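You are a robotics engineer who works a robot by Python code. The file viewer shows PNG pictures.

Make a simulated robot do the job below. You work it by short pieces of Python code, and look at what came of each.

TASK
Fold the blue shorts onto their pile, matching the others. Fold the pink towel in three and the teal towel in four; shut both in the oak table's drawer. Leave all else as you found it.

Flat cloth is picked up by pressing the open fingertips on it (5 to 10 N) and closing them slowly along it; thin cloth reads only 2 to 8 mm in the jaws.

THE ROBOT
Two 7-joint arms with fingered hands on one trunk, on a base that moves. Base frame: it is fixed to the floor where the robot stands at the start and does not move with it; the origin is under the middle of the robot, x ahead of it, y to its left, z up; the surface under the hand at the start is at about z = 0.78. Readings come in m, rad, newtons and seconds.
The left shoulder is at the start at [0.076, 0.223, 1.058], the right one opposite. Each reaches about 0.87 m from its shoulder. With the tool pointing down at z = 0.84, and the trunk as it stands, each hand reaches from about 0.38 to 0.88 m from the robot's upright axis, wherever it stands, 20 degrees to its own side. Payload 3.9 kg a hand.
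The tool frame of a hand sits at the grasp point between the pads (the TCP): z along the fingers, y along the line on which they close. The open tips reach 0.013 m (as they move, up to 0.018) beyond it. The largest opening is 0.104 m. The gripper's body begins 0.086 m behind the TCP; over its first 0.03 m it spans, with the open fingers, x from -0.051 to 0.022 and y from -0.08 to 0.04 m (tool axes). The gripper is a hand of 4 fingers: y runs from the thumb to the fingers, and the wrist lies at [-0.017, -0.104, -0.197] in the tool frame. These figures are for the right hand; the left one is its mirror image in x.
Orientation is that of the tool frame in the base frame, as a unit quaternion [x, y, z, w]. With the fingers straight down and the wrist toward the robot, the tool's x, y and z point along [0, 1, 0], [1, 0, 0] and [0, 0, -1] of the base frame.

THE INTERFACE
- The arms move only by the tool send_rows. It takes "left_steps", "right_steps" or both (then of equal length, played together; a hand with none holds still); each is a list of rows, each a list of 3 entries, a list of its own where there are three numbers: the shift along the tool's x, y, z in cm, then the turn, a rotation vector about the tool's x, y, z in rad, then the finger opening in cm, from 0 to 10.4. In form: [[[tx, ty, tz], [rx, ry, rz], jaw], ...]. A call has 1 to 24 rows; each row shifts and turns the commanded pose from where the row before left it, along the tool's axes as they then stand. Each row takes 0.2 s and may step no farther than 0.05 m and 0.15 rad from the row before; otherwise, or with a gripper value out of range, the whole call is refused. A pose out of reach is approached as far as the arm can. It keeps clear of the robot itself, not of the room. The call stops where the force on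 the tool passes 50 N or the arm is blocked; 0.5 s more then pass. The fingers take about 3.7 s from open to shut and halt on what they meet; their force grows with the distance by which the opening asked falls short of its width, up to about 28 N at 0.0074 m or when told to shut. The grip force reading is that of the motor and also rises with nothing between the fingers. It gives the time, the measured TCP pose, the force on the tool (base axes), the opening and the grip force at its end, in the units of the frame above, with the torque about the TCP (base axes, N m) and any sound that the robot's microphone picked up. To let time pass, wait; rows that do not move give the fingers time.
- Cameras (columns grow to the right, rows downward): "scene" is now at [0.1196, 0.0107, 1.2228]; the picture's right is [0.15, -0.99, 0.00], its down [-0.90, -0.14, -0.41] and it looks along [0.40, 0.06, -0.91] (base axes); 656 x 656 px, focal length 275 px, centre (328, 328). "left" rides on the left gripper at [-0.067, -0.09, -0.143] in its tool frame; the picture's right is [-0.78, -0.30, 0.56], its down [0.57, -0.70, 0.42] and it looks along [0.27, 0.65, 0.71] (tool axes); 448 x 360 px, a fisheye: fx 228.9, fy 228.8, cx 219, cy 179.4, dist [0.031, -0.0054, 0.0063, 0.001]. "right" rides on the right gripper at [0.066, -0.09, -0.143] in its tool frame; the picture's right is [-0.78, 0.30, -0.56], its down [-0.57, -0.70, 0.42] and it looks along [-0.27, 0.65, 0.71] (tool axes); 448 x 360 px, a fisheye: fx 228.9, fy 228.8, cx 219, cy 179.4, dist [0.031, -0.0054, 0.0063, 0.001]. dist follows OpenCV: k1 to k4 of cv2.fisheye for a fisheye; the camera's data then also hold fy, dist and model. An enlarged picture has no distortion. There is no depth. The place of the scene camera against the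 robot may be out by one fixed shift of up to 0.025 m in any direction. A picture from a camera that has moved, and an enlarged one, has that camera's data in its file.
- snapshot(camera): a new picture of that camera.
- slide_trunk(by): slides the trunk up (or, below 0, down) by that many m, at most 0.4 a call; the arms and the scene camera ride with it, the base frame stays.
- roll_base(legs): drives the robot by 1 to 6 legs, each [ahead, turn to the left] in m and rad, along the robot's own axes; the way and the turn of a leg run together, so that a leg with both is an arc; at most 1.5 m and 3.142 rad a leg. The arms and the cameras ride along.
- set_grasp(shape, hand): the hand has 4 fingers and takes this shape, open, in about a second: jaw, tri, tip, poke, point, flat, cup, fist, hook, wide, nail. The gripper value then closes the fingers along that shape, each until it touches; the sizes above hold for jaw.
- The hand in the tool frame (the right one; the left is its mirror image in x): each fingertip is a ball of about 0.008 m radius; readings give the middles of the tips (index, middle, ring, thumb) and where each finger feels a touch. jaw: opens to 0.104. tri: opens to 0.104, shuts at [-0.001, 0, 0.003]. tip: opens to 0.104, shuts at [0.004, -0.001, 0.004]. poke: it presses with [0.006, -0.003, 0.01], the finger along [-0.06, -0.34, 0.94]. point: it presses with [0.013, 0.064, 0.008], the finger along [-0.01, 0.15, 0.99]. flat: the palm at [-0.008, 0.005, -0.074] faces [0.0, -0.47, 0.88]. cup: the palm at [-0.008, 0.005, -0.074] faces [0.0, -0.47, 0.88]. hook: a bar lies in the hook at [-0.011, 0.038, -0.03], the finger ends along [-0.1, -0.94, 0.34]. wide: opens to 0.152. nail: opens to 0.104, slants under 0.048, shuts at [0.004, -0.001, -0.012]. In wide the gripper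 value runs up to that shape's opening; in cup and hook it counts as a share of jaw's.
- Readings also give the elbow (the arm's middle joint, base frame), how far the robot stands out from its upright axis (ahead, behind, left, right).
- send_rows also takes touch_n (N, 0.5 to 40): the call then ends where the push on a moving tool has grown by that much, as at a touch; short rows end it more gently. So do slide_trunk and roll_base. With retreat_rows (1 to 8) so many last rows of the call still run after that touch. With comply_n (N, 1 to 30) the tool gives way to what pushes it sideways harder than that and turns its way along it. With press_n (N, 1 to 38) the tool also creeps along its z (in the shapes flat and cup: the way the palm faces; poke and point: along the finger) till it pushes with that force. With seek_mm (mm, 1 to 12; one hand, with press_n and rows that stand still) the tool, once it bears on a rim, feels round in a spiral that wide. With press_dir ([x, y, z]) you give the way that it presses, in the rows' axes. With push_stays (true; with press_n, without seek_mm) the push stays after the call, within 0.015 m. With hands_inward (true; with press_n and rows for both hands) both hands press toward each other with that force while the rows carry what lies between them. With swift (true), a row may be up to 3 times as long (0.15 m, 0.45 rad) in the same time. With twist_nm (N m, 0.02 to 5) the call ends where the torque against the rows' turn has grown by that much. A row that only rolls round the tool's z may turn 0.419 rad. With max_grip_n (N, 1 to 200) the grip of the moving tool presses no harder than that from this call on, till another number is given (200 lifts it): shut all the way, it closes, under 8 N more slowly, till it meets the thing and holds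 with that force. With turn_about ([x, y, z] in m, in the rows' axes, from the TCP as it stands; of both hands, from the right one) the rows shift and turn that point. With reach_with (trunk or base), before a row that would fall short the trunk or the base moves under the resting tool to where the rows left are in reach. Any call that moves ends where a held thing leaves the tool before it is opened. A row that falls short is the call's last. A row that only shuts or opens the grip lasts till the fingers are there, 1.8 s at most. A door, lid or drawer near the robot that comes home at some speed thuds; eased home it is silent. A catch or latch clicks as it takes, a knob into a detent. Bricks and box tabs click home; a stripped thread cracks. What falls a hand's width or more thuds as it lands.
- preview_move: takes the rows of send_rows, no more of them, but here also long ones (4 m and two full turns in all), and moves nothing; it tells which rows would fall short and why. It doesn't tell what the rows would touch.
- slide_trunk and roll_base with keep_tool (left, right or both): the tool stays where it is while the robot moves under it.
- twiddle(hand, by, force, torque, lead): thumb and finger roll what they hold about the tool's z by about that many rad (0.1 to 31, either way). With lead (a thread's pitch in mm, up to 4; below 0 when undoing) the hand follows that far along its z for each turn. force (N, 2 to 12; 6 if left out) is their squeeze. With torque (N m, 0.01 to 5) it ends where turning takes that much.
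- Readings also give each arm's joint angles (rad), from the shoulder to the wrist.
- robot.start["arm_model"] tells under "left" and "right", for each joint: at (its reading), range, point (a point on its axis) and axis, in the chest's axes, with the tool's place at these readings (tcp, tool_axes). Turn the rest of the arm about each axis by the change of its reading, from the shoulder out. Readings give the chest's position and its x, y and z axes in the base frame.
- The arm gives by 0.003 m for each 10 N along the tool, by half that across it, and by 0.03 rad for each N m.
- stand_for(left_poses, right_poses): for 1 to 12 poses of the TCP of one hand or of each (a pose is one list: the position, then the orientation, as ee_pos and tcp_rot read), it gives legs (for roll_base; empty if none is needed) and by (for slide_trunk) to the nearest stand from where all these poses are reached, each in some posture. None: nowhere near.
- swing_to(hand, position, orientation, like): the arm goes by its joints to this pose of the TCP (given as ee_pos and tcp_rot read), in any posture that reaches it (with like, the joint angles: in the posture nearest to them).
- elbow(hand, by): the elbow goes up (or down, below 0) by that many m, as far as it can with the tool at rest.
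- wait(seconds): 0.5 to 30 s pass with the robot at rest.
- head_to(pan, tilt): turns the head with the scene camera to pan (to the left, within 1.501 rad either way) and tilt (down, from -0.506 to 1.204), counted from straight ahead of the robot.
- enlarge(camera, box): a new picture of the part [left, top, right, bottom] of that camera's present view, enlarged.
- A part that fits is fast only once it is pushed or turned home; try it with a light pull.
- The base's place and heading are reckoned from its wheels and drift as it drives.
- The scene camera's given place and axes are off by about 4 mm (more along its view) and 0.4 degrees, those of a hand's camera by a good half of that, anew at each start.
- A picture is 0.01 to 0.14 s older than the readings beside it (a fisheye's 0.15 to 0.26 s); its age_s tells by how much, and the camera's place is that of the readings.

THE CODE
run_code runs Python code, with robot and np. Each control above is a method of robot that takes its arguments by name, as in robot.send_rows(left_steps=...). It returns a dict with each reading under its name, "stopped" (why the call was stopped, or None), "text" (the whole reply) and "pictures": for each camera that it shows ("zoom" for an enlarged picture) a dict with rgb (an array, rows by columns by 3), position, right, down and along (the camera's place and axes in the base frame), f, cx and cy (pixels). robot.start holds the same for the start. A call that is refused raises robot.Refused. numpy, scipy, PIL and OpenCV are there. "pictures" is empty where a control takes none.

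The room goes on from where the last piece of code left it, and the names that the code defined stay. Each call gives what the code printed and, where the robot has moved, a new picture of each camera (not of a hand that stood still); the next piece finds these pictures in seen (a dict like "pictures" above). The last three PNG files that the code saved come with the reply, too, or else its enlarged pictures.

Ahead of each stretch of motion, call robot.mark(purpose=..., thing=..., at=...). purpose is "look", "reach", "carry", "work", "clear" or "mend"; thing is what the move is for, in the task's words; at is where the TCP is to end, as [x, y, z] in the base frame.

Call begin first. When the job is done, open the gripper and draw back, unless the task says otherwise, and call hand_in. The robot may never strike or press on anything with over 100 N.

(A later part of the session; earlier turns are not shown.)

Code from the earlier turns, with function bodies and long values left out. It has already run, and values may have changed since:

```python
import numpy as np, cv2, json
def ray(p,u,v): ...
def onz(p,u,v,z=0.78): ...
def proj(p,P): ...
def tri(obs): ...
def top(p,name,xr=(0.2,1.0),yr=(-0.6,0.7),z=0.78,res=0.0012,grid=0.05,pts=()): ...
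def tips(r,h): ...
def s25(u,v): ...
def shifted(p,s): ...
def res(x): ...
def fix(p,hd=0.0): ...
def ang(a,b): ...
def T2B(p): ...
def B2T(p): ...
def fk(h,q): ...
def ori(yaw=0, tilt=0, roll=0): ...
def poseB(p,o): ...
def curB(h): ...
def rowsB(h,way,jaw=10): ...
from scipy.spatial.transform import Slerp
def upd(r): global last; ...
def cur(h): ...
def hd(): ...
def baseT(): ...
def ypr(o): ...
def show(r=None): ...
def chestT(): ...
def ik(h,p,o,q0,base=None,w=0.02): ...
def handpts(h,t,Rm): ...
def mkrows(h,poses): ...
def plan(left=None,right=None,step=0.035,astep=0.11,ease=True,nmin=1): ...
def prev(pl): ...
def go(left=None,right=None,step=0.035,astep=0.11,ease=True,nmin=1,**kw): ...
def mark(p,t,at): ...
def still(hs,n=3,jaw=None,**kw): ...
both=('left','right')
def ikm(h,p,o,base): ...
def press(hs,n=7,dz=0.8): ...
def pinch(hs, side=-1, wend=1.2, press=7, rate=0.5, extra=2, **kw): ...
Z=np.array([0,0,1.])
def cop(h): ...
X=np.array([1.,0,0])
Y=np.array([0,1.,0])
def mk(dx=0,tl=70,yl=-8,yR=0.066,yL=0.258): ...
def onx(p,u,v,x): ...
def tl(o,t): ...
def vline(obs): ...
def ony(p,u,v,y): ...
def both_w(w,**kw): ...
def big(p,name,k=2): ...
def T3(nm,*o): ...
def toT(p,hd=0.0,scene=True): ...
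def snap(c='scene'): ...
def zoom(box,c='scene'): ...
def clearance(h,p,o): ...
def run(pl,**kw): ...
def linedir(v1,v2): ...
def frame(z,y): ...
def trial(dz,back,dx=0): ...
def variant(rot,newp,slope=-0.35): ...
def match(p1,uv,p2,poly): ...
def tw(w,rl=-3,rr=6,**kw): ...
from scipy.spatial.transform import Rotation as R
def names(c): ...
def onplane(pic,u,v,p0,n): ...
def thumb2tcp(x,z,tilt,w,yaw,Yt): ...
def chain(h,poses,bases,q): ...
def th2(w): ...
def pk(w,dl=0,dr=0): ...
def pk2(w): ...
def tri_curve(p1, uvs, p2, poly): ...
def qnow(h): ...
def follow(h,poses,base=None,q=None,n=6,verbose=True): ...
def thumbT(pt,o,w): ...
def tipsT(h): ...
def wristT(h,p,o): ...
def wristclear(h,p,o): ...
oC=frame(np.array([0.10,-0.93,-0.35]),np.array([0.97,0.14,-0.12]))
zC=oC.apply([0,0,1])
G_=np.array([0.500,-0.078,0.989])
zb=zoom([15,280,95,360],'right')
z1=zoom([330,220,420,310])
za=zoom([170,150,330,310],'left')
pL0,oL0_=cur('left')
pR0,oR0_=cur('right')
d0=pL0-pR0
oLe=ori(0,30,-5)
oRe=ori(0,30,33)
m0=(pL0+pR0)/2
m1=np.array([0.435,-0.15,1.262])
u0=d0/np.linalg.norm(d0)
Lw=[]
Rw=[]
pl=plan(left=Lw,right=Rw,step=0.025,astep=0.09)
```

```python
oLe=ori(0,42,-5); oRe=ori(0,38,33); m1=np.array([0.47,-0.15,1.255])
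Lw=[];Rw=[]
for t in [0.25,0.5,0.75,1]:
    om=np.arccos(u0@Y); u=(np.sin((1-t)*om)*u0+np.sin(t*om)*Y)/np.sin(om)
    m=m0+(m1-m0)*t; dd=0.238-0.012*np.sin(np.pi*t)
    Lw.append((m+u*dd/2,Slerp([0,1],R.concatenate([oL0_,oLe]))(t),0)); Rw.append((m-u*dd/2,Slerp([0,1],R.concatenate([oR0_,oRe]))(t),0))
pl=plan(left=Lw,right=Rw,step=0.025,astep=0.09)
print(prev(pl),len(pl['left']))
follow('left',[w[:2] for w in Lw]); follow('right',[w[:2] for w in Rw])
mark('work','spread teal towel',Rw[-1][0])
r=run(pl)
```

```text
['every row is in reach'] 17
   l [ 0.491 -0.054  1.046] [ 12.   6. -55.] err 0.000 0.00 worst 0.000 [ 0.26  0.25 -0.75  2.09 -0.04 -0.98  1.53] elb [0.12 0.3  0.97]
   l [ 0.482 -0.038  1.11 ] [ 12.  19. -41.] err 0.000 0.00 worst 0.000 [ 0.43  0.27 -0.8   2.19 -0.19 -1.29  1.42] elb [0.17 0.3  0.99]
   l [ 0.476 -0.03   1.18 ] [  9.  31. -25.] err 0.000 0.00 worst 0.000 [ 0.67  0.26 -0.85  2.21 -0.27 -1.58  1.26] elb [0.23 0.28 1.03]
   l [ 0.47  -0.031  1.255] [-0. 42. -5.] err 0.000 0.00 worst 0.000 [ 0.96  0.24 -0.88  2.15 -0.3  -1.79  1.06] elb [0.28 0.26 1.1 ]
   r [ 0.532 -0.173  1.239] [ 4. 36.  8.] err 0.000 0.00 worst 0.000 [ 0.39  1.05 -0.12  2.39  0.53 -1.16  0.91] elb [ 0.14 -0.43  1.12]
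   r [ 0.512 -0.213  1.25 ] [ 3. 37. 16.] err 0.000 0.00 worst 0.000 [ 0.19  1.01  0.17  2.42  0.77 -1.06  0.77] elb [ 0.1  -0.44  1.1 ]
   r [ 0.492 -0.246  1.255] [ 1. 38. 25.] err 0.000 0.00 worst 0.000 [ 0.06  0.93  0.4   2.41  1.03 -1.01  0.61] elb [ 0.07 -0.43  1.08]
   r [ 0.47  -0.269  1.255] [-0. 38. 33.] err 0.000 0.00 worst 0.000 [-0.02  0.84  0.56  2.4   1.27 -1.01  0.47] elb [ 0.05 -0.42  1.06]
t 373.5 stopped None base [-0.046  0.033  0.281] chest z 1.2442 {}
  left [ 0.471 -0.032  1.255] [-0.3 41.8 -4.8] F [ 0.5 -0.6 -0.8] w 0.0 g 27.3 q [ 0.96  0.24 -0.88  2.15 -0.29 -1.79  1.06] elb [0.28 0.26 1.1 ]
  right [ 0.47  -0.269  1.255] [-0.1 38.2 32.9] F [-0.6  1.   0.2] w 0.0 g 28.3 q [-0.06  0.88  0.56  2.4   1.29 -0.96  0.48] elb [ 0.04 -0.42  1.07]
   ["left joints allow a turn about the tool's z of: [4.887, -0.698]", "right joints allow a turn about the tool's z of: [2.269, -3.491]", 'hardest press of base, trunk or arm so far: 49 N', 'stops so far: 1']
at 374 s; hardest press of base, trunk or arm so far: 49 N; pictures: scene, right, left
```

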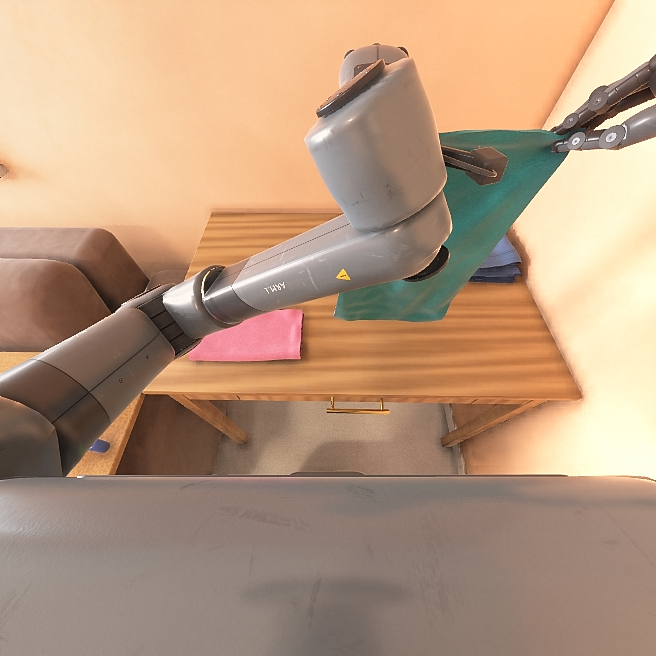

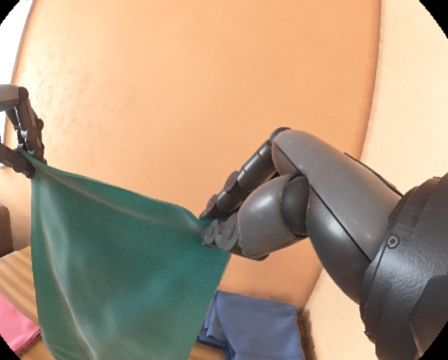

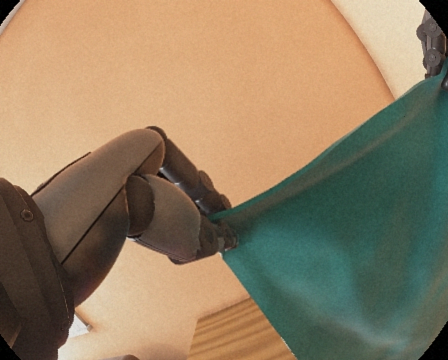

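```python
z1=zoom([320,250,470,400]); big(z1,'s.png',1.2)
ps=snap('scene')
print(onx(ps,335,317,0.475),onx(ps,443,320,0.475))
print(onz(ps,335,317,0.83),onz(ps,443,320,0.83))
```

```text
[0.475      0.01077856 0.8525353 ] [ 0.475      -0.26379943  0.84205776]
[0.49075833 0.01020039 0.83      ] [ 0.48327883 -0.26983078  0.83      ]
at 377 s; hardest press of base, trunk or arm so far: 49 N; pictures: s.png
```

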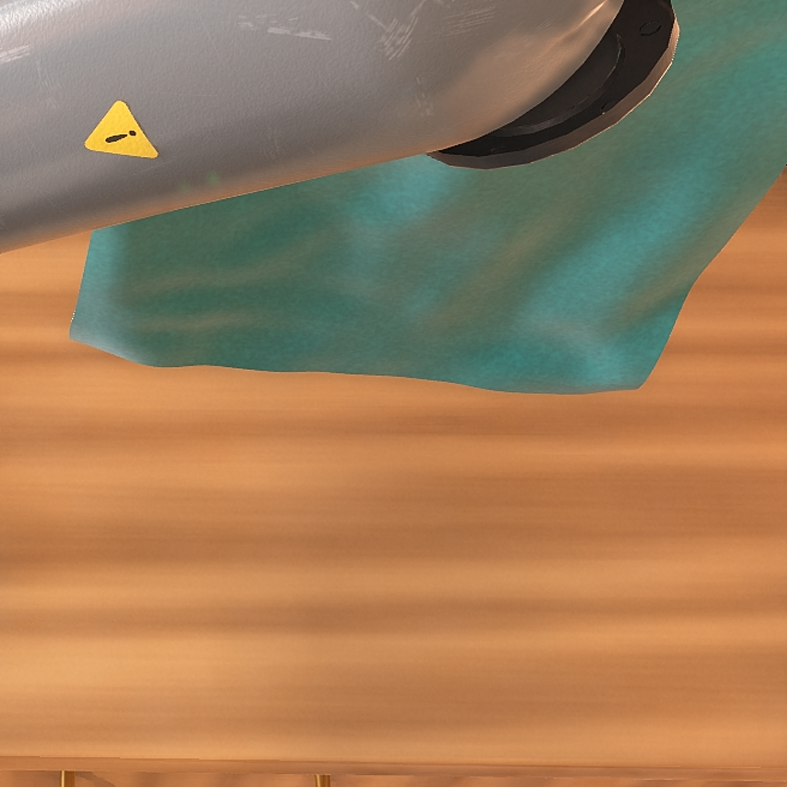

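```python
mark('work','fold teal towel in half',[0.33,-0.269,0.817])
show(robot.roll_base(legs=[[-0.18,0]]))
def tt(w,yl=-0.031,yr=-0.269):
    return dict(left=[((x,yl,z),ori(0,t,-5),0) for x,z,t in w],right=[((x,yr,z),ori(0,t,33),0) for x,z,t in w])
pl=plan(**tt([(0.262,1.235,38),(0.255,1.17,32)]),step=0.015)
print(prev(pl),len(pl['left']))
r=run(pl)
z1=zoom([320,290,470,440]); big(z1,'s.png',1.2)
```

```text
t 378.8 stopped None base [-0.232  0.03   0.167] chest z 1.2444 {}
  left [ 0.291 -0.034  1.254] [-0.5 41.7 -4.9] F [ 0.3 -0.7 -0.6] w 0.0 g 27.5 q [ 0.96  0.24 -0.88  2.15 -0.29 -1.79  1.07] elb [0.1  0.26 1.1 ]
  right [ 0.289 -0.272  1.254] [-0.2 38.1 33. ] F [-0.6  0.8  0.4] w 0.0 g 27.8 q [-0.06  0.88  0.56  2.4   1.29 -0.96  0.48] elb [-0.15 -0.43  1.07]
   ['hardest press of base, trunk or arm so far: 49 N', 'stops so far: 1']
['every row is in reach'] 8
t 381.0 stopped None base [-0.232  0.03   0.167] chest z 1.2441 {}
  left [ 0.254 -0.031  1.17 ] [ 0.1 32.  -5.3] F [ 0.4 -0.6 -0.8] w 0.0 g 27.8 q [ 0.79  0.24 -0.99  2.23 -0.31 -1.86  1.13] elb [0.07 0.27 1.06]
  right [ 0.254 -0.269  1.17 ] [ 0.1 32.  33.2] F [-0.   0.7  0.3] w 0.0 g 27.9 q [-0.27  0.74  0.56  2.49  1.29 -0.96  0.38] elb [-0.21 -0.4   1.04]
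   ["left joints allow a turn about the tool's z of: [4.887, -0.524]", "right joints allow a turn about the tool's z of: [0.0, -3.665]", 'hardest press of base, trunk or arm so far: 49 N', 'stops so far: 1']
at 381 s; hardest press of base, trunk or arm so far: 49 N; pictures: scene, right, left, s.png
```

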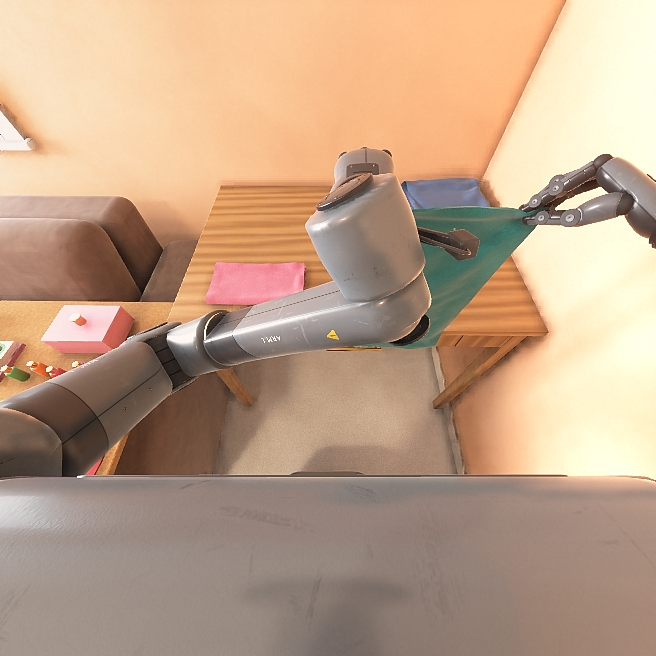

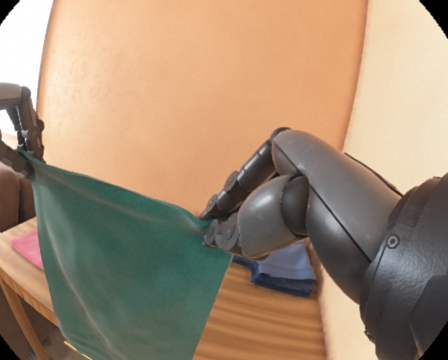

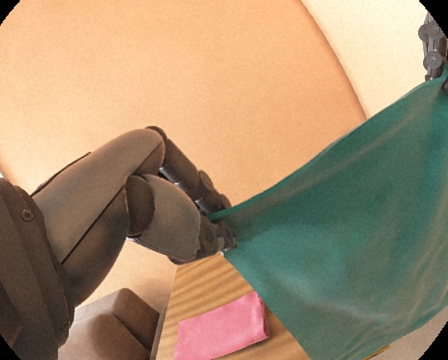

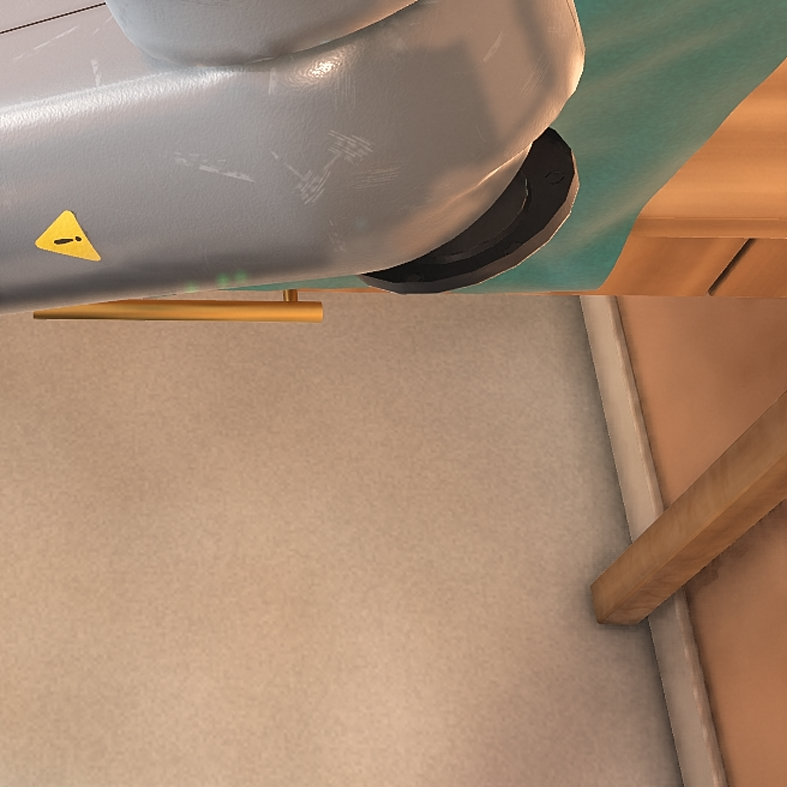

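```python
pl=plan(**tt([(0.32,1.175,30),(0.40,1.15,28),(0.48,1.085,26),(0.535,1.02,25)]),step=0.018)
print(prev(pl),len(pl['left']))
r=run(pl)
z1=zoom([300,230,480,410]); big(z1,'s.png',1.2)
```

```text
['every row is in reach'] 20
t 388.6 stopped None base [-0.232  0.03   0.167] chest z 1.2439 {}
  left [ 0.536 -0.03   1.021] [ 0.1 25.1 -4.7] F [ 0.3 -1.1 -0.7] w 0.0 g 27.6 q [ 1.01  0.19 -0.92  1.13 -0.03 -0.98  1.23] elb [0.11 0.24 1.11]
  right [ 0.535 -0.269  1.02 ] [ 0.  25.1 32.9] F [-0.6  1.7 -0.1] w 0.0 g 28.4 q [ 0.58  0.7  -0.14  1.31  1.27 -0.72  0.  ] elb [ 0.02 -0.36  1.08]
   ["left joints allow a turn about the tool's z of: [1.047, -0.873]", "right joints allow a turn about the tool's z of: [2.269, -0.698]", 'hardest press of base, trunk or arm so far: 49 N', 'stops so far: 1']
at 389 s; hardest press of base, trunk or arm so far: 49 N; pictures: scene, right, left, s.png
```

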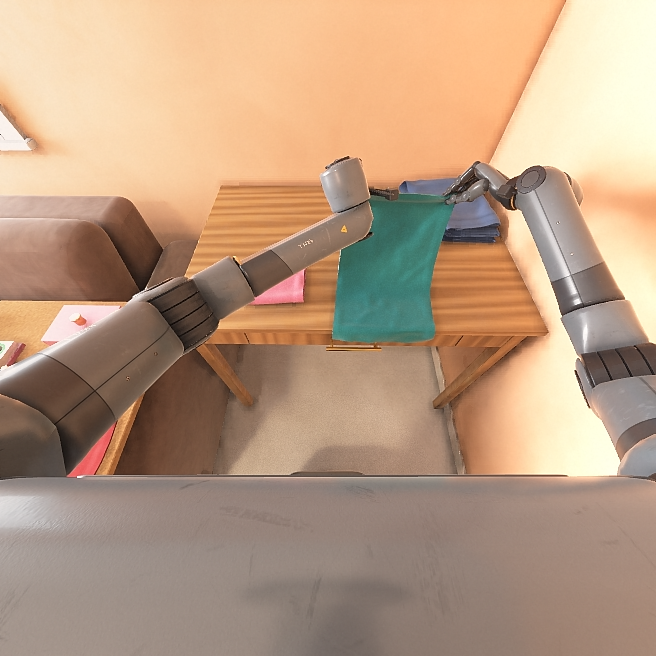

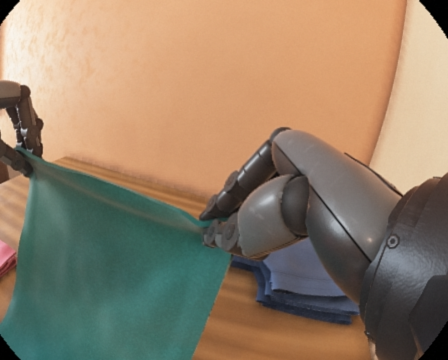

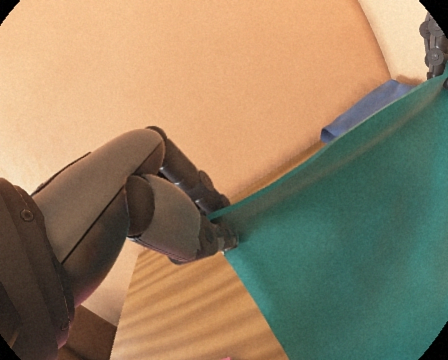

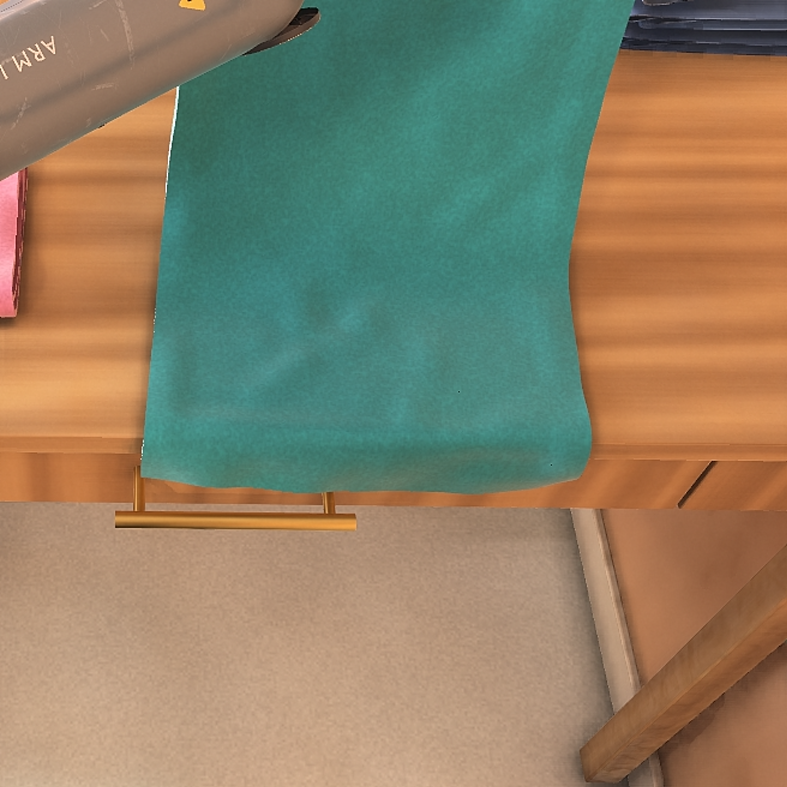

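```python
show(robot.roll_base(legs=[[0.055,0]]))
z1=zoom([310,250,470,410]); big(z1,'s.png',1.2)
top(z1,'t.png',xr=(0.22,0.55),yr=(-0.35,0.07),z=0.785,res=0.0005)
```

```text
t 391.3 stopped None base [-0.172  0.027  0.167] chest z 1.2438 {}
  left [ 0.596 -0.03   1.017] [-0.  24.7 -4.7] F [ 0.6 -1.2 -1.4] w 0.0 g 28.3 q [ 1.01  0.19 -0.92  1.12 -0.03 -0.98  1.23] elb [0.16 0.24 1.11]
  right [ 0.595 -0.269  1.016] [-0.1 24.6 33. ] F [ 0.4  2.1 -0.7] w 0.0 g 27.7 q [ 0.58  0.7  -0.14  1.31  1.27 -0.72  0.  ] elb [ 0.08 -0.36  1.08]
   ['hardest press of base, trunk or arm so far: 49 N', 'stops so far: 1']
at 391 s; hardest press of base, trunk or arm so far: 49 N; pictures: scene, right, left, s.png, t.png
```

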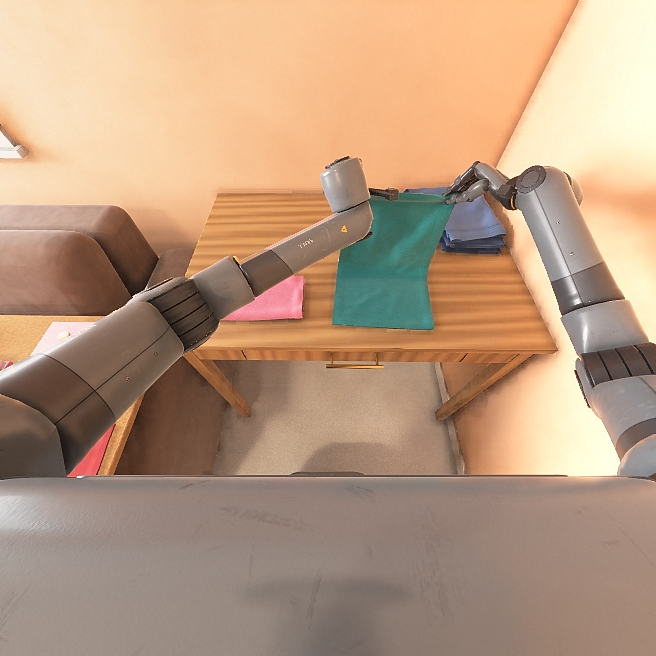

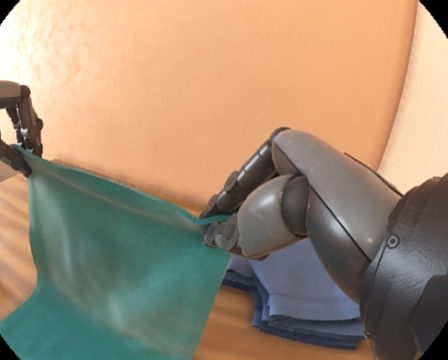

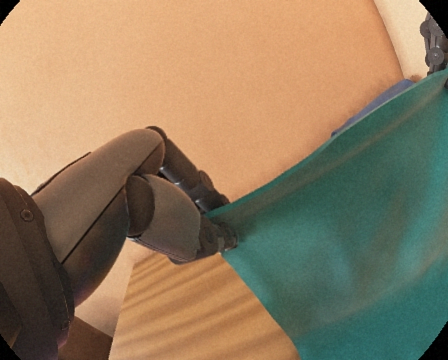

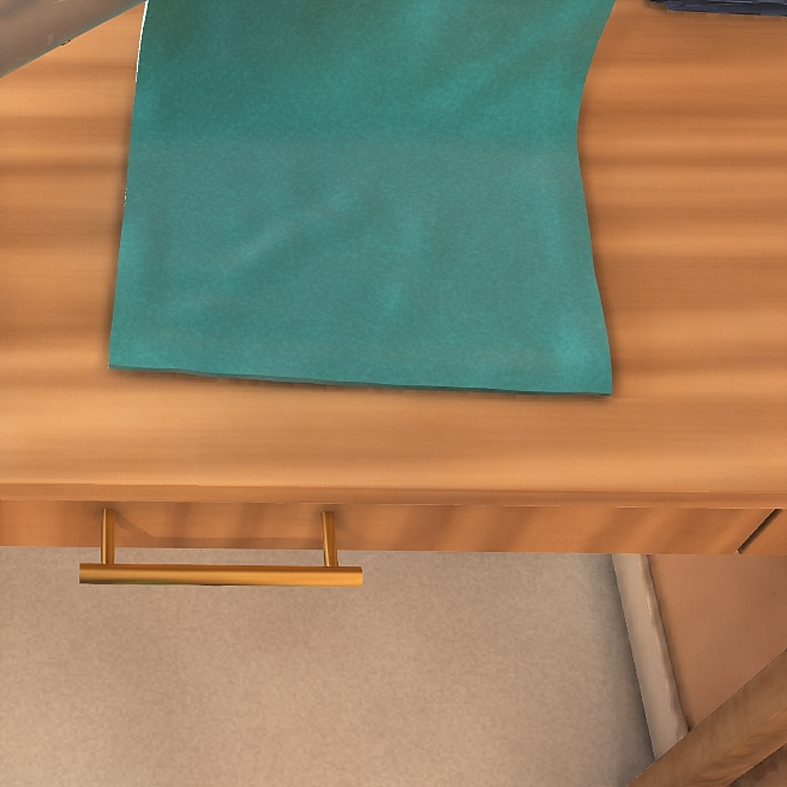

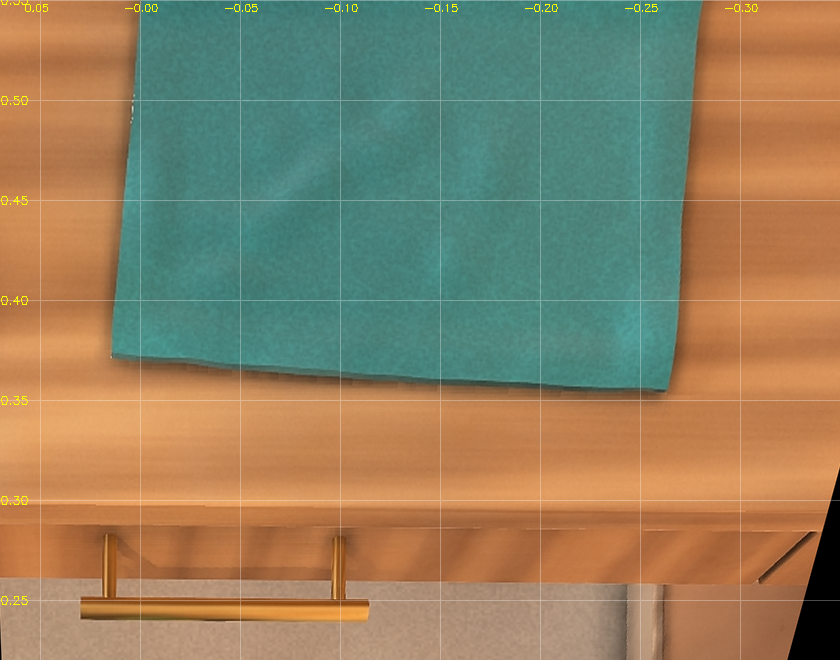

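```python
cL=onz(z1,110/1.2,366/1.2,0.785); cR=onz(z1,611/1.2,392/1.2,0.785); print(cL,cR,np.linalg.norm(cL-cR))
ang_=np.degrees(np.arctan2(-(cL-cR)[0],(cL-cR)[1])); print(ang_)
ex=np.array([np.cos(np.radians(ang_)),np.sin(np.radians(ang_)),0]); ey=np.cross(Z,ex); cM=(cL+cR)/2; cM[2]=0
def tf(w,half=0.12):
    return dict(left=[(cM+ex*s_+ey*half+Z*z,ori(ang_,t,-5),j) for s_,z,t,j in w],right=[(cM+ex*s_-ey*half+Z*z,ori(ang_,t,33),j) for s_,z,t,j in w])
pl=plan(**tf([(0.19,0.985,30,0),(0.13,0.95,38,0),(0.075,0.90,46,0),(0.036,0.845,53,0)]),step=0.018)
print(prev(pl),len(pl['left']))
for h in both: print([np.round(wristclear(h,p,o),3) for p,o,j in pl[h][-1:]])
r=run(pl)
z1=zoom([310,220,470,380]); big(z1,'s.png',1.2)
top(z1,'t.png',xr=(0.28,0.66),yr=(-0.35,0.07),z=0.785,res=0.0005)
```

```text
[0.37245078 0.01355537 0.785     ] [ 0.35625447 -0.26348109  0.785     ] 0.27750949615062914
-3.3458602354038742
['every row is in reach'] 16
[array([0.14 , 0.643])]
[array([0.118, 0.246])]
t 396.4 stopped None base [-0.173  0.027  0.167] chest z 1.2445 {}
  left [ 0.403 -0.008  0.848] [-3.2 53.2 -5. ] F [ 0.7 -1.4 -0.7] w 0.0 g 27.6 q [ 0.42  0.37 -1.22  1.29 -1.31 -1.    2.15] elb [0.03 0.32 1.  ]
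  right [ 0.389 -0.246  0.848] [-3.4 53.3 33. ] F [-0.5  1.5  0.1] w 0.0 g 28.2 q [-0.18  0.22  0.26  1.63  2.02 -0.69 -1.42] elb [-0.13 -0.26  0.96]
   ["left joints allow a turn about the tool's z of: [3.491, -1.047]", "right joints allow a turn about the tool's z of: [1.222, -2.793]", 'hardest press of base, trunk or arm so far: 49 N', 'stops so far: 1']
at 396 s; hardest press of base, trunk or arm so far: 49 N; pictures: scene, right, left, s.png, t.png
```

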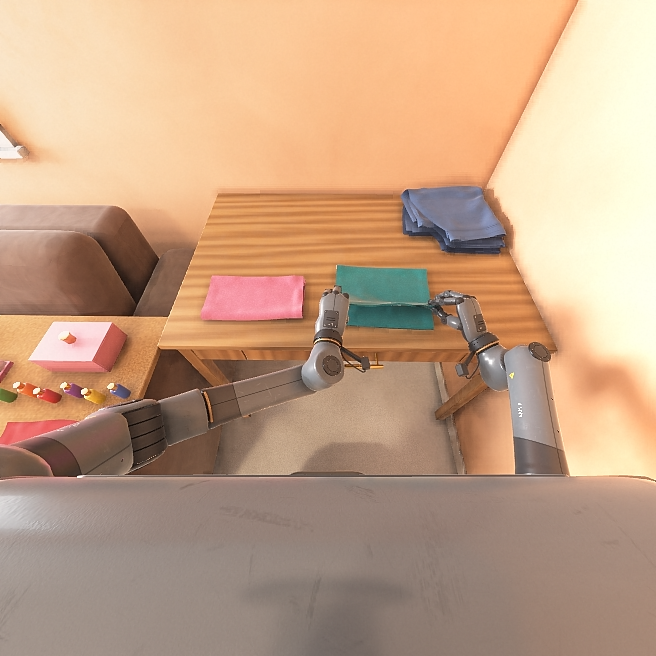

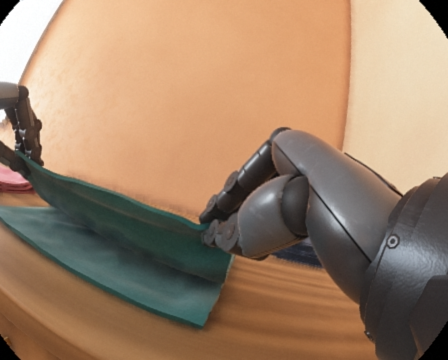

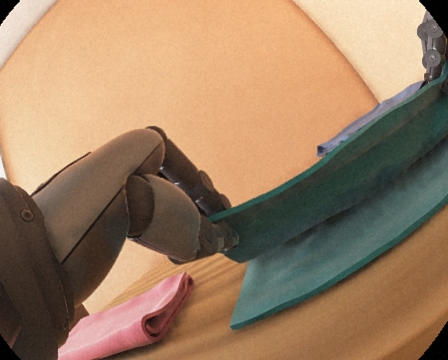

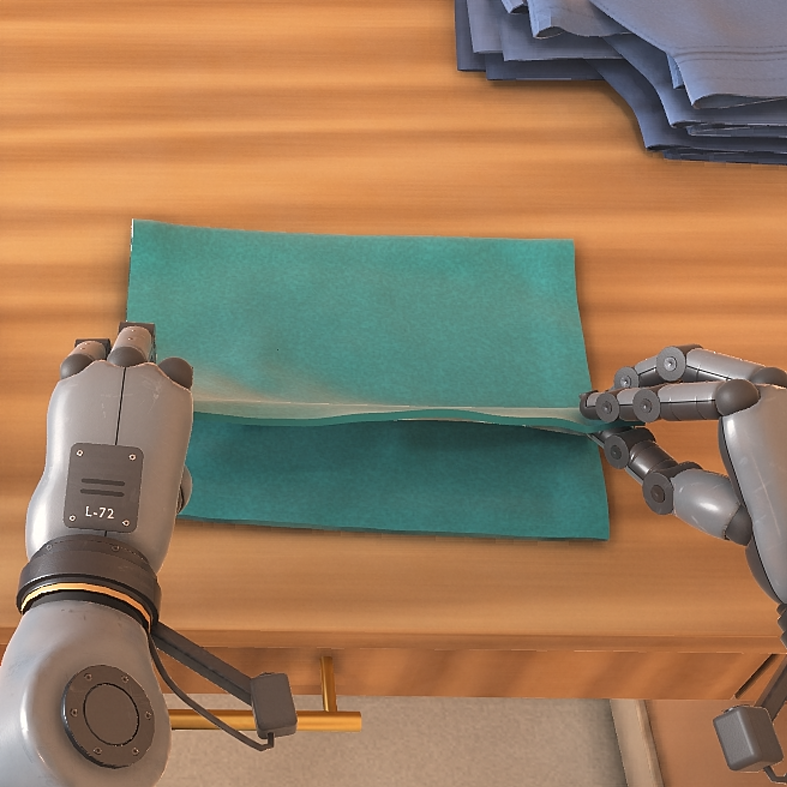

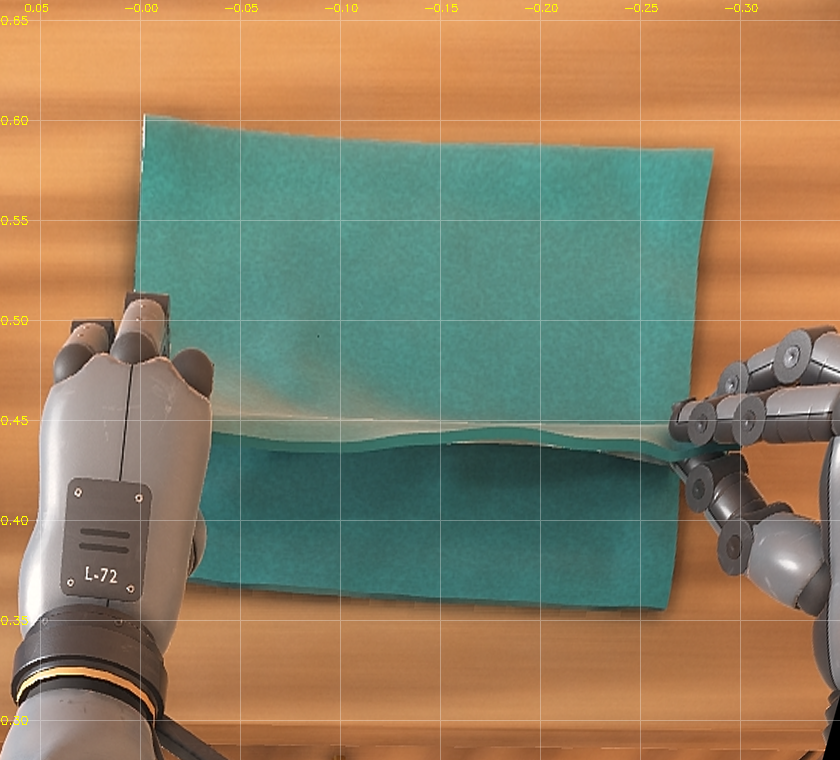

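```python
pl=plan(**tf([(0.024,0.826,53,0),(0.019,0.814,53,0)]),step=0.01)
for h in both: print([np.round(wristclear(h,p,o),3) for p,o,j in pl[h][-1:]])
r=run(pl,quiet=True)
mark('clear','teal towel',[0.32,-0.25,0.85])
w={}
for h in both:
    p,o,_=pl[h][-1]; yv=o.apply([0,1,0])
    w[h]=[(p+yv*0.012,o,2.4)]
pl2=plan(**w,step=0.0025,ease=False); r=run(pl2,quiet=True)
for h in both:
    p,o,_=pl2[h][-1]; yv=o.apply([0,1,0]); 
    w[h]=[(p-ex*0.025+yv*0.004,o,3.2),(p-ex*0.055+yv*0.006+Z*0.006,o,3.6)]
pl3=plan(**w,step=0.011); r=run(pl3)
z1=zoom([310,220,470,380]); big(z1,'s.png',1.2)
top(z1,'t.png',xr=(0.28,0.66),yr=(-0.35,0.07),z=0.79,res=0.0005)
```

```text
[array([0.134, 0.644])]
[array([0.117, 0.247])]
t 401.0 stopped None base [-0.173  0.027  0.167] chest z 1.2437 {}
  left [ 0.346 -0.003  0.835] [-3.3 53.1 -5. ] F [ 0.5 -0.6 -0.8] w 0.0364 g 0.0 q [ 0.32  0.41 -1.26  1.4  -1.37 -1.08  2.13] elb [0.   0.34 0.98]
  right [ 0.332 -0.243  0.834] [-3.3 53.1 32.8] F [-0.   0.7  0.1] w 0.0359 g 0.1 q [-0.34  0.23  0.24  1.72  2.14 -0.71 -1.52] elb [-0.18 -0.26  0.97]
   ["left joints allow a turn about the tool's z of: [2.793, -1.222]", "right joints allow a turn about the tool's z of: [1.222, -6.283]", 'hardest press of base, trunk or arm so far: 49 N', 'stops so far: 1']
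at 401 s; hardest press of base, trunk or arm so far: 49 N; pictures: scene, right, left, s.png, t.png
```

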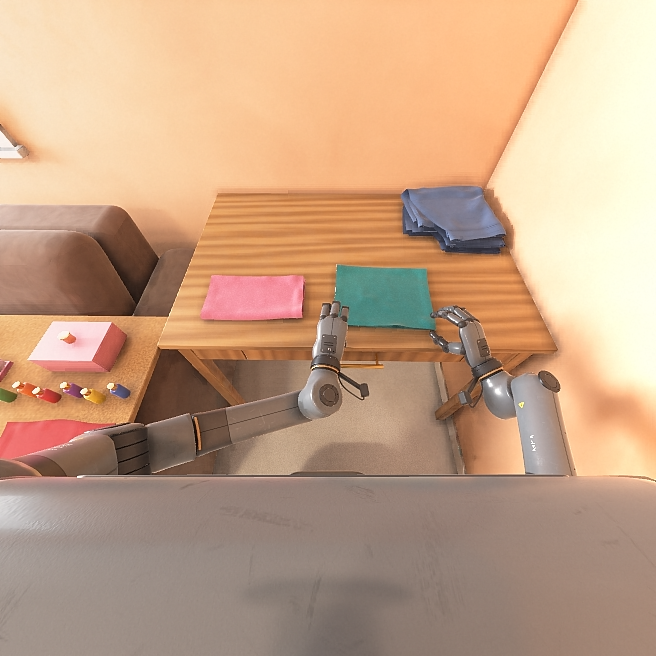

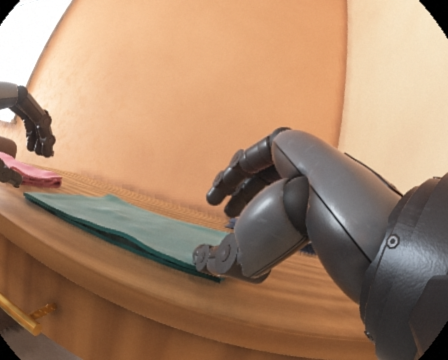

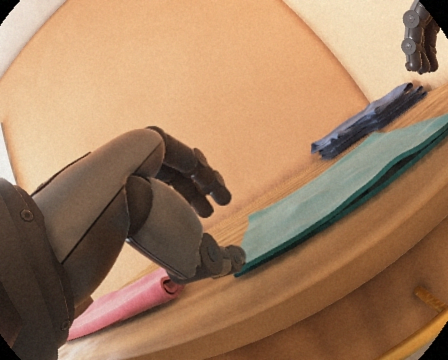

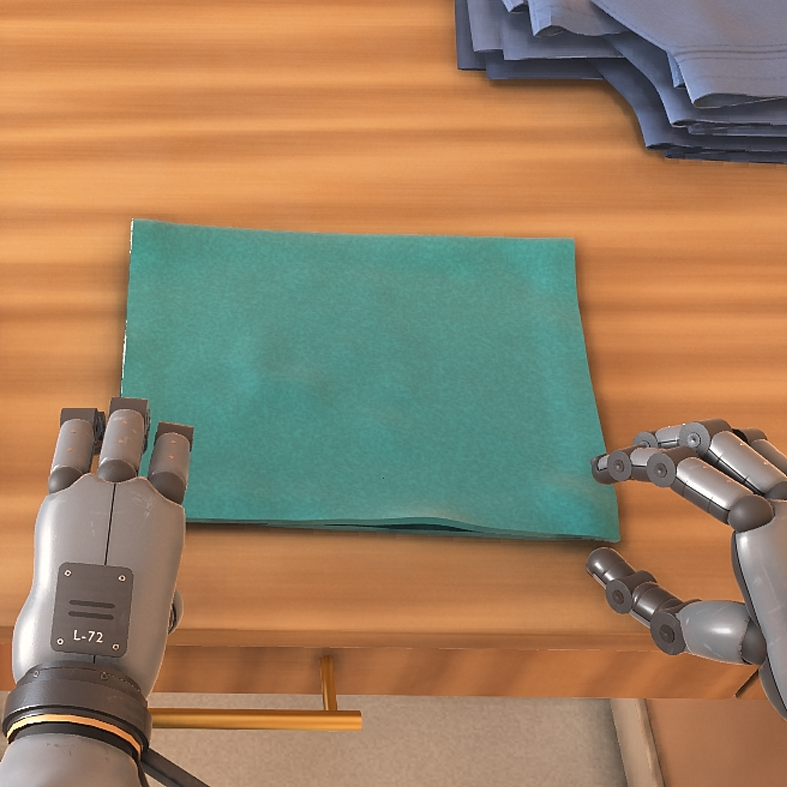

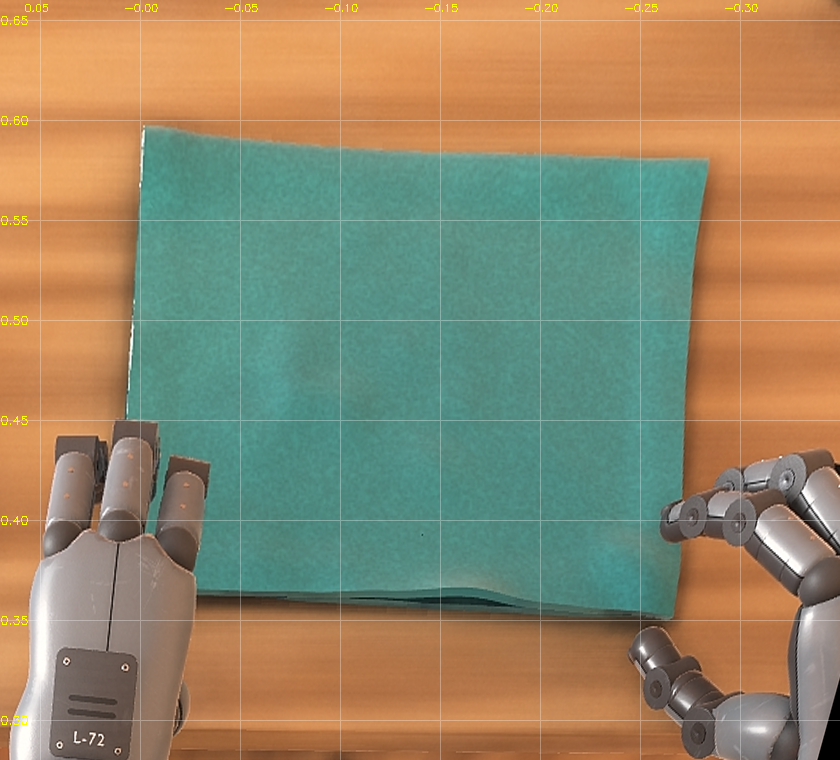

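```python
show()
c0=np.array([0.474,-0.134,0]); a0_=-3.3
def pairposes(sgn,t,c1,z,rad=(0.078,0.072),toe=22):
    # sgn=+1: counter-clockwise, -1: clockwise
    a=a0_+(sgn*90-a0_)*t; c=c0+(c1-c0)*t
    d=R.from_euler('z',a,degrees=True).apply([sgn*rad[0],rad[1],0])
    yaw=np.degrees(np.arctan2(-d[0],d[1]))
    return (c+d+Z*z,ori(yaw-toe,0,0)),(c-d+Z*z,ori(yaw+toe,0,0))
c1=np.array([0.397,-0.15,0])
for sgn in [1,-1]:
    print('sgn',sgn)
    P=[pairposes(sgn,t,c1,0.80) for t in [0,0.5,1]]
    follow('left',[((0.38,-0.02,0.86),ori(P[0][0][1].as_euler('zyx')[0]*0,30,0))]+[p[0] for p in P],n=8)
    follow('right',[((0.37,-0.235,0.86),ori(0,22,28))]+[p[1] for p in P],n=8)
```

```text
t 401.0 stopped None base [-0.173  0.027  0.167] chest z 1.2437 {}
  left [ 0.346 -0.003  0.835] [-3.3 53.1 -5. ] F [ 0.5 -0.6 -0.8] w 0.0364 g 0.0 q [ 0.32  0.41 -1.26  1.4  -1.37 -1.08  2.13] elb [0.   0.34 0.98]
  right [ 0.332 -0.243  0.834] [-3.3 53.1 32.8] F [-0.   0.7  0.1] w 0.0359 g 0.1 q [-0.34  0.23  0.24  1.72  2.14 -0.71 -1.52] elb [-0.18 -0.26  0.97]
   ["left joints allow a turn about the tool's z of: [2.793, -1.222]", "right joints allow a turn about the tool's z of: [1.222, -6.283]", 'hardest press of base, trunk or arm so far: 49 N', 'stops so far: 1']
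sgn 1
   l [ 0.38 -0.02  0.86] [ 0. 30.  0.] err 0.000 0.00 worst 0.000 [ 0.35  0.25 -1.1   1.55 -0.75 -1.13  1.48] elb [0.01 0.29 0.98]
   l [ 0.556 -0.067  0.8  ] [-73.  -0.   0.] err 0.020 0.28 worst 0.048 [ 1.19 -0.05 -1.14  0.36  1.59 -0.51 -0.88] elb [0.16 0.16 1.14]
   l [ 0.443 -0.036  0.8  ] [-26.  -0.   0.] err 0.018 0.36 worst 0.054 [ 1.33 -0.3  -2.52  0.08  2.63 -0.84  0.09] elb [0.13 0.1  1.13]
   l [ 0.325 -0.072  0.8  ] [21. -0.  0.] err 0.000 0.00 worst 0.067 [ 0.78  0.13 -1.4   1.41  0.16 -1.58  1.87] elb [0.11 0.23 1.04]
   r [ 0.37  -0.235  0.86 ] [ 0. 22. 28.] err 0.000 0.00 worst 0.000 [ 0.31  1.42 -0.86  1.92  2.69  0.17 -0.88] elb [-0.03 -0.47  1.19]
   r [ 0.392 -0.201  0.8  ] [-29.  -0.   0.] err 0.007 0.53 worst 0.060 [ 1.65  0.87 -2.52  1.73  2.81  0.45  0.14] elb [ 0.17 -0.32  1.3 ]
   r [ 0.428 -0.248  0.8  ] [18. -0.  0.] err 0.000 0.02 worst 0.053 [ 1.67  0.84 -2.52  1.55  2.81  0.2  -0.47] elb [ 0.18 -0.31  1.31]
   r [ 0.469 -0.228  0.8  ] [65. -0.  0.] err 0.000 0.00 worst 0.000 [ 1.17  0.89 -1.63  1.01  2.47 -0.7  -1.29] elb [ 0.15 -0.35  1.2 ]
sgn -1
   l [ 0.38 -0.02  0.86] [ 0. 30.  0.] err 0.000 0.00 worst 0.000 [ 0.35  0.25 -1.1   1.55 -0.75 -1.13  1.48] elb [0.01 0.29 0.98]
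   l [ 0.4   -0.058  0.8  ] [22. -0.  0.] err 0.000 0.00 worst 0.000 [ 0.56 -0.18 -0.85  1.04 -0.32 -1.38  1.44] elb [0.06 0.17 1.01]
   l [ 0.434 -0.036  0.8  ] [-21.  -0.   0.] err 0.000 0.00 worst 0.000 [ 0.59  0.11 -0.87  1.25  0.14 -0.99  0.66] elb [0.08 0.24 1.01]
   l [ 0.469 -0.072  0.8  ] [-65.  -0.   0.] err 0.000 0.00 worst 0.000 [ 0.95  0.04 -0.86  0.79  1.05 -0.83 -0.49] elb [0.15 0.2  1.09]
   r [ 0.37  -0.235  0.86 ] [ 0. 22. 28.] err 0.000 0.00 worst 0.000 [ 0.31  1.42 -0.86  1.92  2.69  0.17 -0.88] elb [-0.03 -0.47  1.19]
   r [ 0.548 -0.21   0.8  ] [66. -0.  0.] err 0.005 0.10 worst 0.015 [ 1.06  0.43 -0.76  0.36  1.67 -0.98 -1.37] elb [ 0.18 -0.24  1.14]
   r [ 0.437 -0.248  0.8  ] [23. -0.  0.] err 0.023 0.50 worst 0.074 [ 1.14  0.43 -1.86  0.08  2.81 -1.18 -0.92] elb [ 0.18 -0.24  1.14]
   r [ 0.325 -0.228  0.8  ] [-21.  -0.   0.] err 0.046 1.03 worst 0.150 [ 1.15  0.12 -2.52  0.08  2.54 -1.51  0.52] elb [ 0.16 -0.16  1.1 ]
at 401 s; hardest press of base, trunk or arm so far: 49 N; pictures: none, as the robot has not moved
```

```python
bN=[-0.095,0.027,0.17,1.244]; sh=X*0.078
for sgn in [1,-1]:
    print('sgn',sgn)
    P=[pairposes(sgn,t,c1,0.80) for t in [0,0.5,1]]
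    hl=(P[0][0][0]-sh+Z*0.04,P[0][0][1]); hr=(P[0][1][0]-sh+Z*0.04,P[0][1][1])
    ql=follow('left',[((0.35,-0.02,0.86),Slerp([0,1],R.concatenate([cur('left')[1],hl[1]]))(0.5)),hl],n=8)
    follow('left',((hl[0]+sh,hl[1]),)+tuple(p[0] for p in P),base=bN,q=ql,n=8)
    qr=follow('right',[((0.36,-0.25,0.89),ori(5,28,48)),((0.36,-0.24,0.88),ori(P[0][1][1].as_euler('zyx')[0]*0+(0 if sgn>0 else 35),3,28)),hr],n=8)
    follow('right',((hr[0]+sh,hr[1]),)+tuple(p[1] for p in P),base=bN,q=qr,n=8)
```

```text
sgn 1
   l [ 0.35 -0.02  0.86] [-43.  27.   7.] err 0.000 0.00 worst 0.000 [ 0.68  0.74 -1.42  1.78 -0.49 -0.6   1.46] elb [0.08 0.41 1.08]
   l [ 0.478 -0.067  0.84 ] [-73.  -0.   0.] err 0.000 0.00 worst 0.000 [ 1.51  0.11 -2.5   0.65  0.44  0.59  1.6 ] elb [0.19 0.19 1.2 ]
   l [ 0.556 -0.067  0.8  ] [-73.  -0.   0.] err 0.001 0.01 worst 0.002 [ 1.28 -0.01 -2.52  0.26  0.35  0.7   1.66] elb [0.25 0.18 1.13]
   l [ 0.443 -0.036  0.8  ] [-26.  -0.   0.] err 0.000 0.00 worst 0.000 [ 1.57  0.4  -2.25  1.6   0.35 -0.58  2.09] elb [0.28 0.26 1.25]
   l [ 0.325 -0.072  0.8  ] [21. -0.  0.] err 0.000 0.00 worst 0.000 [ 1.47  0.14 -2.03  1.75  0.81 -1.41  2.59] elb [0.27 0.19 1.2 ]
   r [ 0.36 -0.25  0.89] [ 5. 28. 48.] err 0.000 0.00 worst 0.000 [-0.15  0.78  0.02  1.71  2.09 -0.71 -0.66] elb [-0.11 -0.4   1.04]
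   r [ 0.36 -0.24  0.88] [-0.  3. 28.] err 0.000 0.00 worst 0.000 [-0.07  1.04 -0.32  2.    0.96 -0.65  0.66] elb [-0.09 -0.44  1.09]
   r [ 0.314 -0.201  0.84 ] [-29.  -0.   0.] err 0.000 0.00 worst 0.000 [ 0.01  0.66 -0.62  2.06 -0.08 -1.44  1.3 ] elb [-0.07 -0.36  1.01]
   r [ 0.392 -0.201  0.8  ] [-29.  -0.   0.] err 0.000 0.00 worst 0.000 [ 0.    0.64 -0.67  1.95 -0.14 -1.35  1.34] elb [ 0.   -0.35  1.  ]
   r [ 0.428 -0.248  0.8  ] [18. -0.  0.] err 0.000 0.00 worst 0.000 [ 0.14  1.09 -0.72  1.9   0.55 -0.68  0.59] elb [ 0.03 -0.44  1.1 ]
   r [ 0.469 -0.228  0.8  ] [65. -0.  0.] err 0.000 0.00 worst 0.000 [ 0.54  1.04 -0.84  1.55  1.63 -0.82 -0.85] elb [ 0.12 -0.42  1.12]
sgn -1
   l [ 0.35 -0.02  0.86] [10. 26. -6.] err 0.000 0.00 worst 0.000 [ 0.26  0.19 -1.08  1.6  -0.78 -1.25  1.53] elb [-0.01  0.28  0.97]
   l [ 0.322 -0.058  0.84 ] [22. -0.  0.] err 0.000 0.00 worst 0.000 [ 0.33 -0.15 -0.92  1.42 -0.47 -1.59  1.36] elb [-0.    0.18  0.98]
   l [ 0.4   -0.058  0.8  ] [22. -0.  0.] err 0.000 0.00 worst 0.000 [ 0.31 -0.14 -0.93  1.33 -0.47 -1.5   1.42] elb [0.07 0.18 0.98]
   l [ 0.434 -0.036  0.8  ] [-21.  -0.   0.] err 0.000 0.00 worst 0.000 [ 0.38  0.18 -0.93  1.55 -0.   -1.11  0.73] elb [0.1  0.27 0.98]
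   l [ 0.469 -0.072  0.8  ] [-65.  -0.   0.] err 0.000 0.00 worst 0.000 [ 0.72  0.25 -0.98  1.33  0.83 -0.89 -0.16] elb [0.19 0.27 1.04]
   r [ 0.36 -0.25  0.89] [ 5. 28. 48.] err 0.000 0.00 worst 0.000 [-0.15  0.78  0.02  1.71  2.09 -0.71 -0.66] elb [-0.11 -0.4   1.04]
   r [ 0.36 -0.24  0.88] [35.  3. 28.] err 0.000 0.00 worst 0.000 [ 0.25  1.06 -0.37  1.66  1.76 -1.   -0.34] elb [-0.01 -0.44  1.11]
   r [ 0.47 -0.21  0.84] [66. -0.  0.] err 0.000 0.00 worst 0.000 [ 0.69  0.77 -0.64  1.23  1.51 -1.09 -0.93] elb [ 0.1  -0.36  1.1 ]
   r [ 0.548 -0.21   0.8  ] [66. -0.  0.] err 0.000 0.00 worst 0.000 [ 0.69  0.7  -0.66  1.1   1.51 -1.04 -1.02] elb [ 0.18 -0.34  1.09]
   r [ 0.437 -0.248  0.8  ] [23. -0.  0.] err 0.000 0.00 worst 0.000 [ 0.04  0.86 -0.46  1.86  0.66 -0.83  0.19] elb [ 0.01 -0.41  1.05]
   r [ 0.325 -0.228  0.8  ] [-21.  -0.   0.] err 0.000 0.00 worst 0.000 [-0.37  0.46 -0.43  2.12 -0.25 -1.17  0.94] elb [-0.11 -0.31  0.99]
at 401 s; hardest press of base, trunk or arm so far: 49 N; pictures: none, as the robot has not moved
```

```python
P=[pairposes(-1,t,c1,0.80) for t in np.linspace(0,1,7)]
hl=(P[0][0][0]-sh+Z*0.04,P[0][0][1]); hr=(P[0][1][0]-sh+Z*0.04,P[0][1][1])
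mark('reach','teal towel, press on it to turn it',P[0][1][0])
sl=Slerp([0,1],R.concatenate([cur('left')[1],hl[1]]))
pl=plan(left=[((0.335,-0.02,0.85),sl(0.35),3),((0.326,-0.04,0.853),sl(0.7),3),(hl[0],hl[1],3)],
        right=[((0.35,-0.25,0.875),ori(8,30,46),3),((0.39,-0.235,0.875),ori(35,5,28),3),(hr[0],hr[1],3)],step=0.03,astep=0.12)
print(prev(pl),len(pl['left']))
for h in both: print(h,np.round(np.min([wristclear(h,p,o) for p,o,j in pl[h]],axis=0),3))
r=run(pl)
show(robot.roll_base(legs=[[0.078,0]]))
```

```text
['every row is in reach'] 17
left [0.188 0.522]
right [0.166 0.178]
t 405.0 stopped None base [-0.173  0.027  0.167] chest z 1.2439 {}
  left [ 0.322 -0.058  0.84 ] [22.  -0.   0.3] F [0.1 0.3 0. ] w 0.0313 g 0.0 q [ 0.46 -0.04 -1.04  1.45 -0.28 -1.66  1.49] elb [0.03 0.21 0.99]
  right [ 0.469 -0.21   0.84 ] [66.3 -0.2 -0. ] F [ 0.  -0.3  0.1] w 0.0318 g 0.1 q [ 0.69  0.77 -0.63  1.23  1.5  -1.1  -0.94] elb [ 0.1  -0.36  1.1 ]
   ["left joints allow a turn about the tool's z of: [3.491, -0.175]", "right joints allow a turn about the tool's z of: [1.222, -0.524]", 'hardest press of base, trunk or arm so far: 49 N', 'stops so far: 1']
t 406.7 stopped None base [-0.091  0.032  0.224] chest z 1.2436 {}
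  left [ 0.401 -0.058  0.841] [22.   0.1  0.3] F [ 0.2  0.3 -0.2] w 0.0313 g 0.1 q [ 0.46 -0.04 -1.04  1.45 -0.28 -1.66  1.49] elb [0.11 0.21 0.99]
  right [ 0.549 -0.211  0.841] [66.3 -0.2 -0. ] F [0.  0.1 0.8] w 0.0318 g 0.1 q [ 0.69  0.77 -0.63  1.23  1.5  -1.1  -0.93] elb [ 0.18 -0.36  1.1 ]
   ['hardest press of base, trunk or arm so far: 49 N', 'stops so far: 1']
at 407 s; hardest press of base, trunk or arm so far: 49 N; pictures: scene, right, left
```

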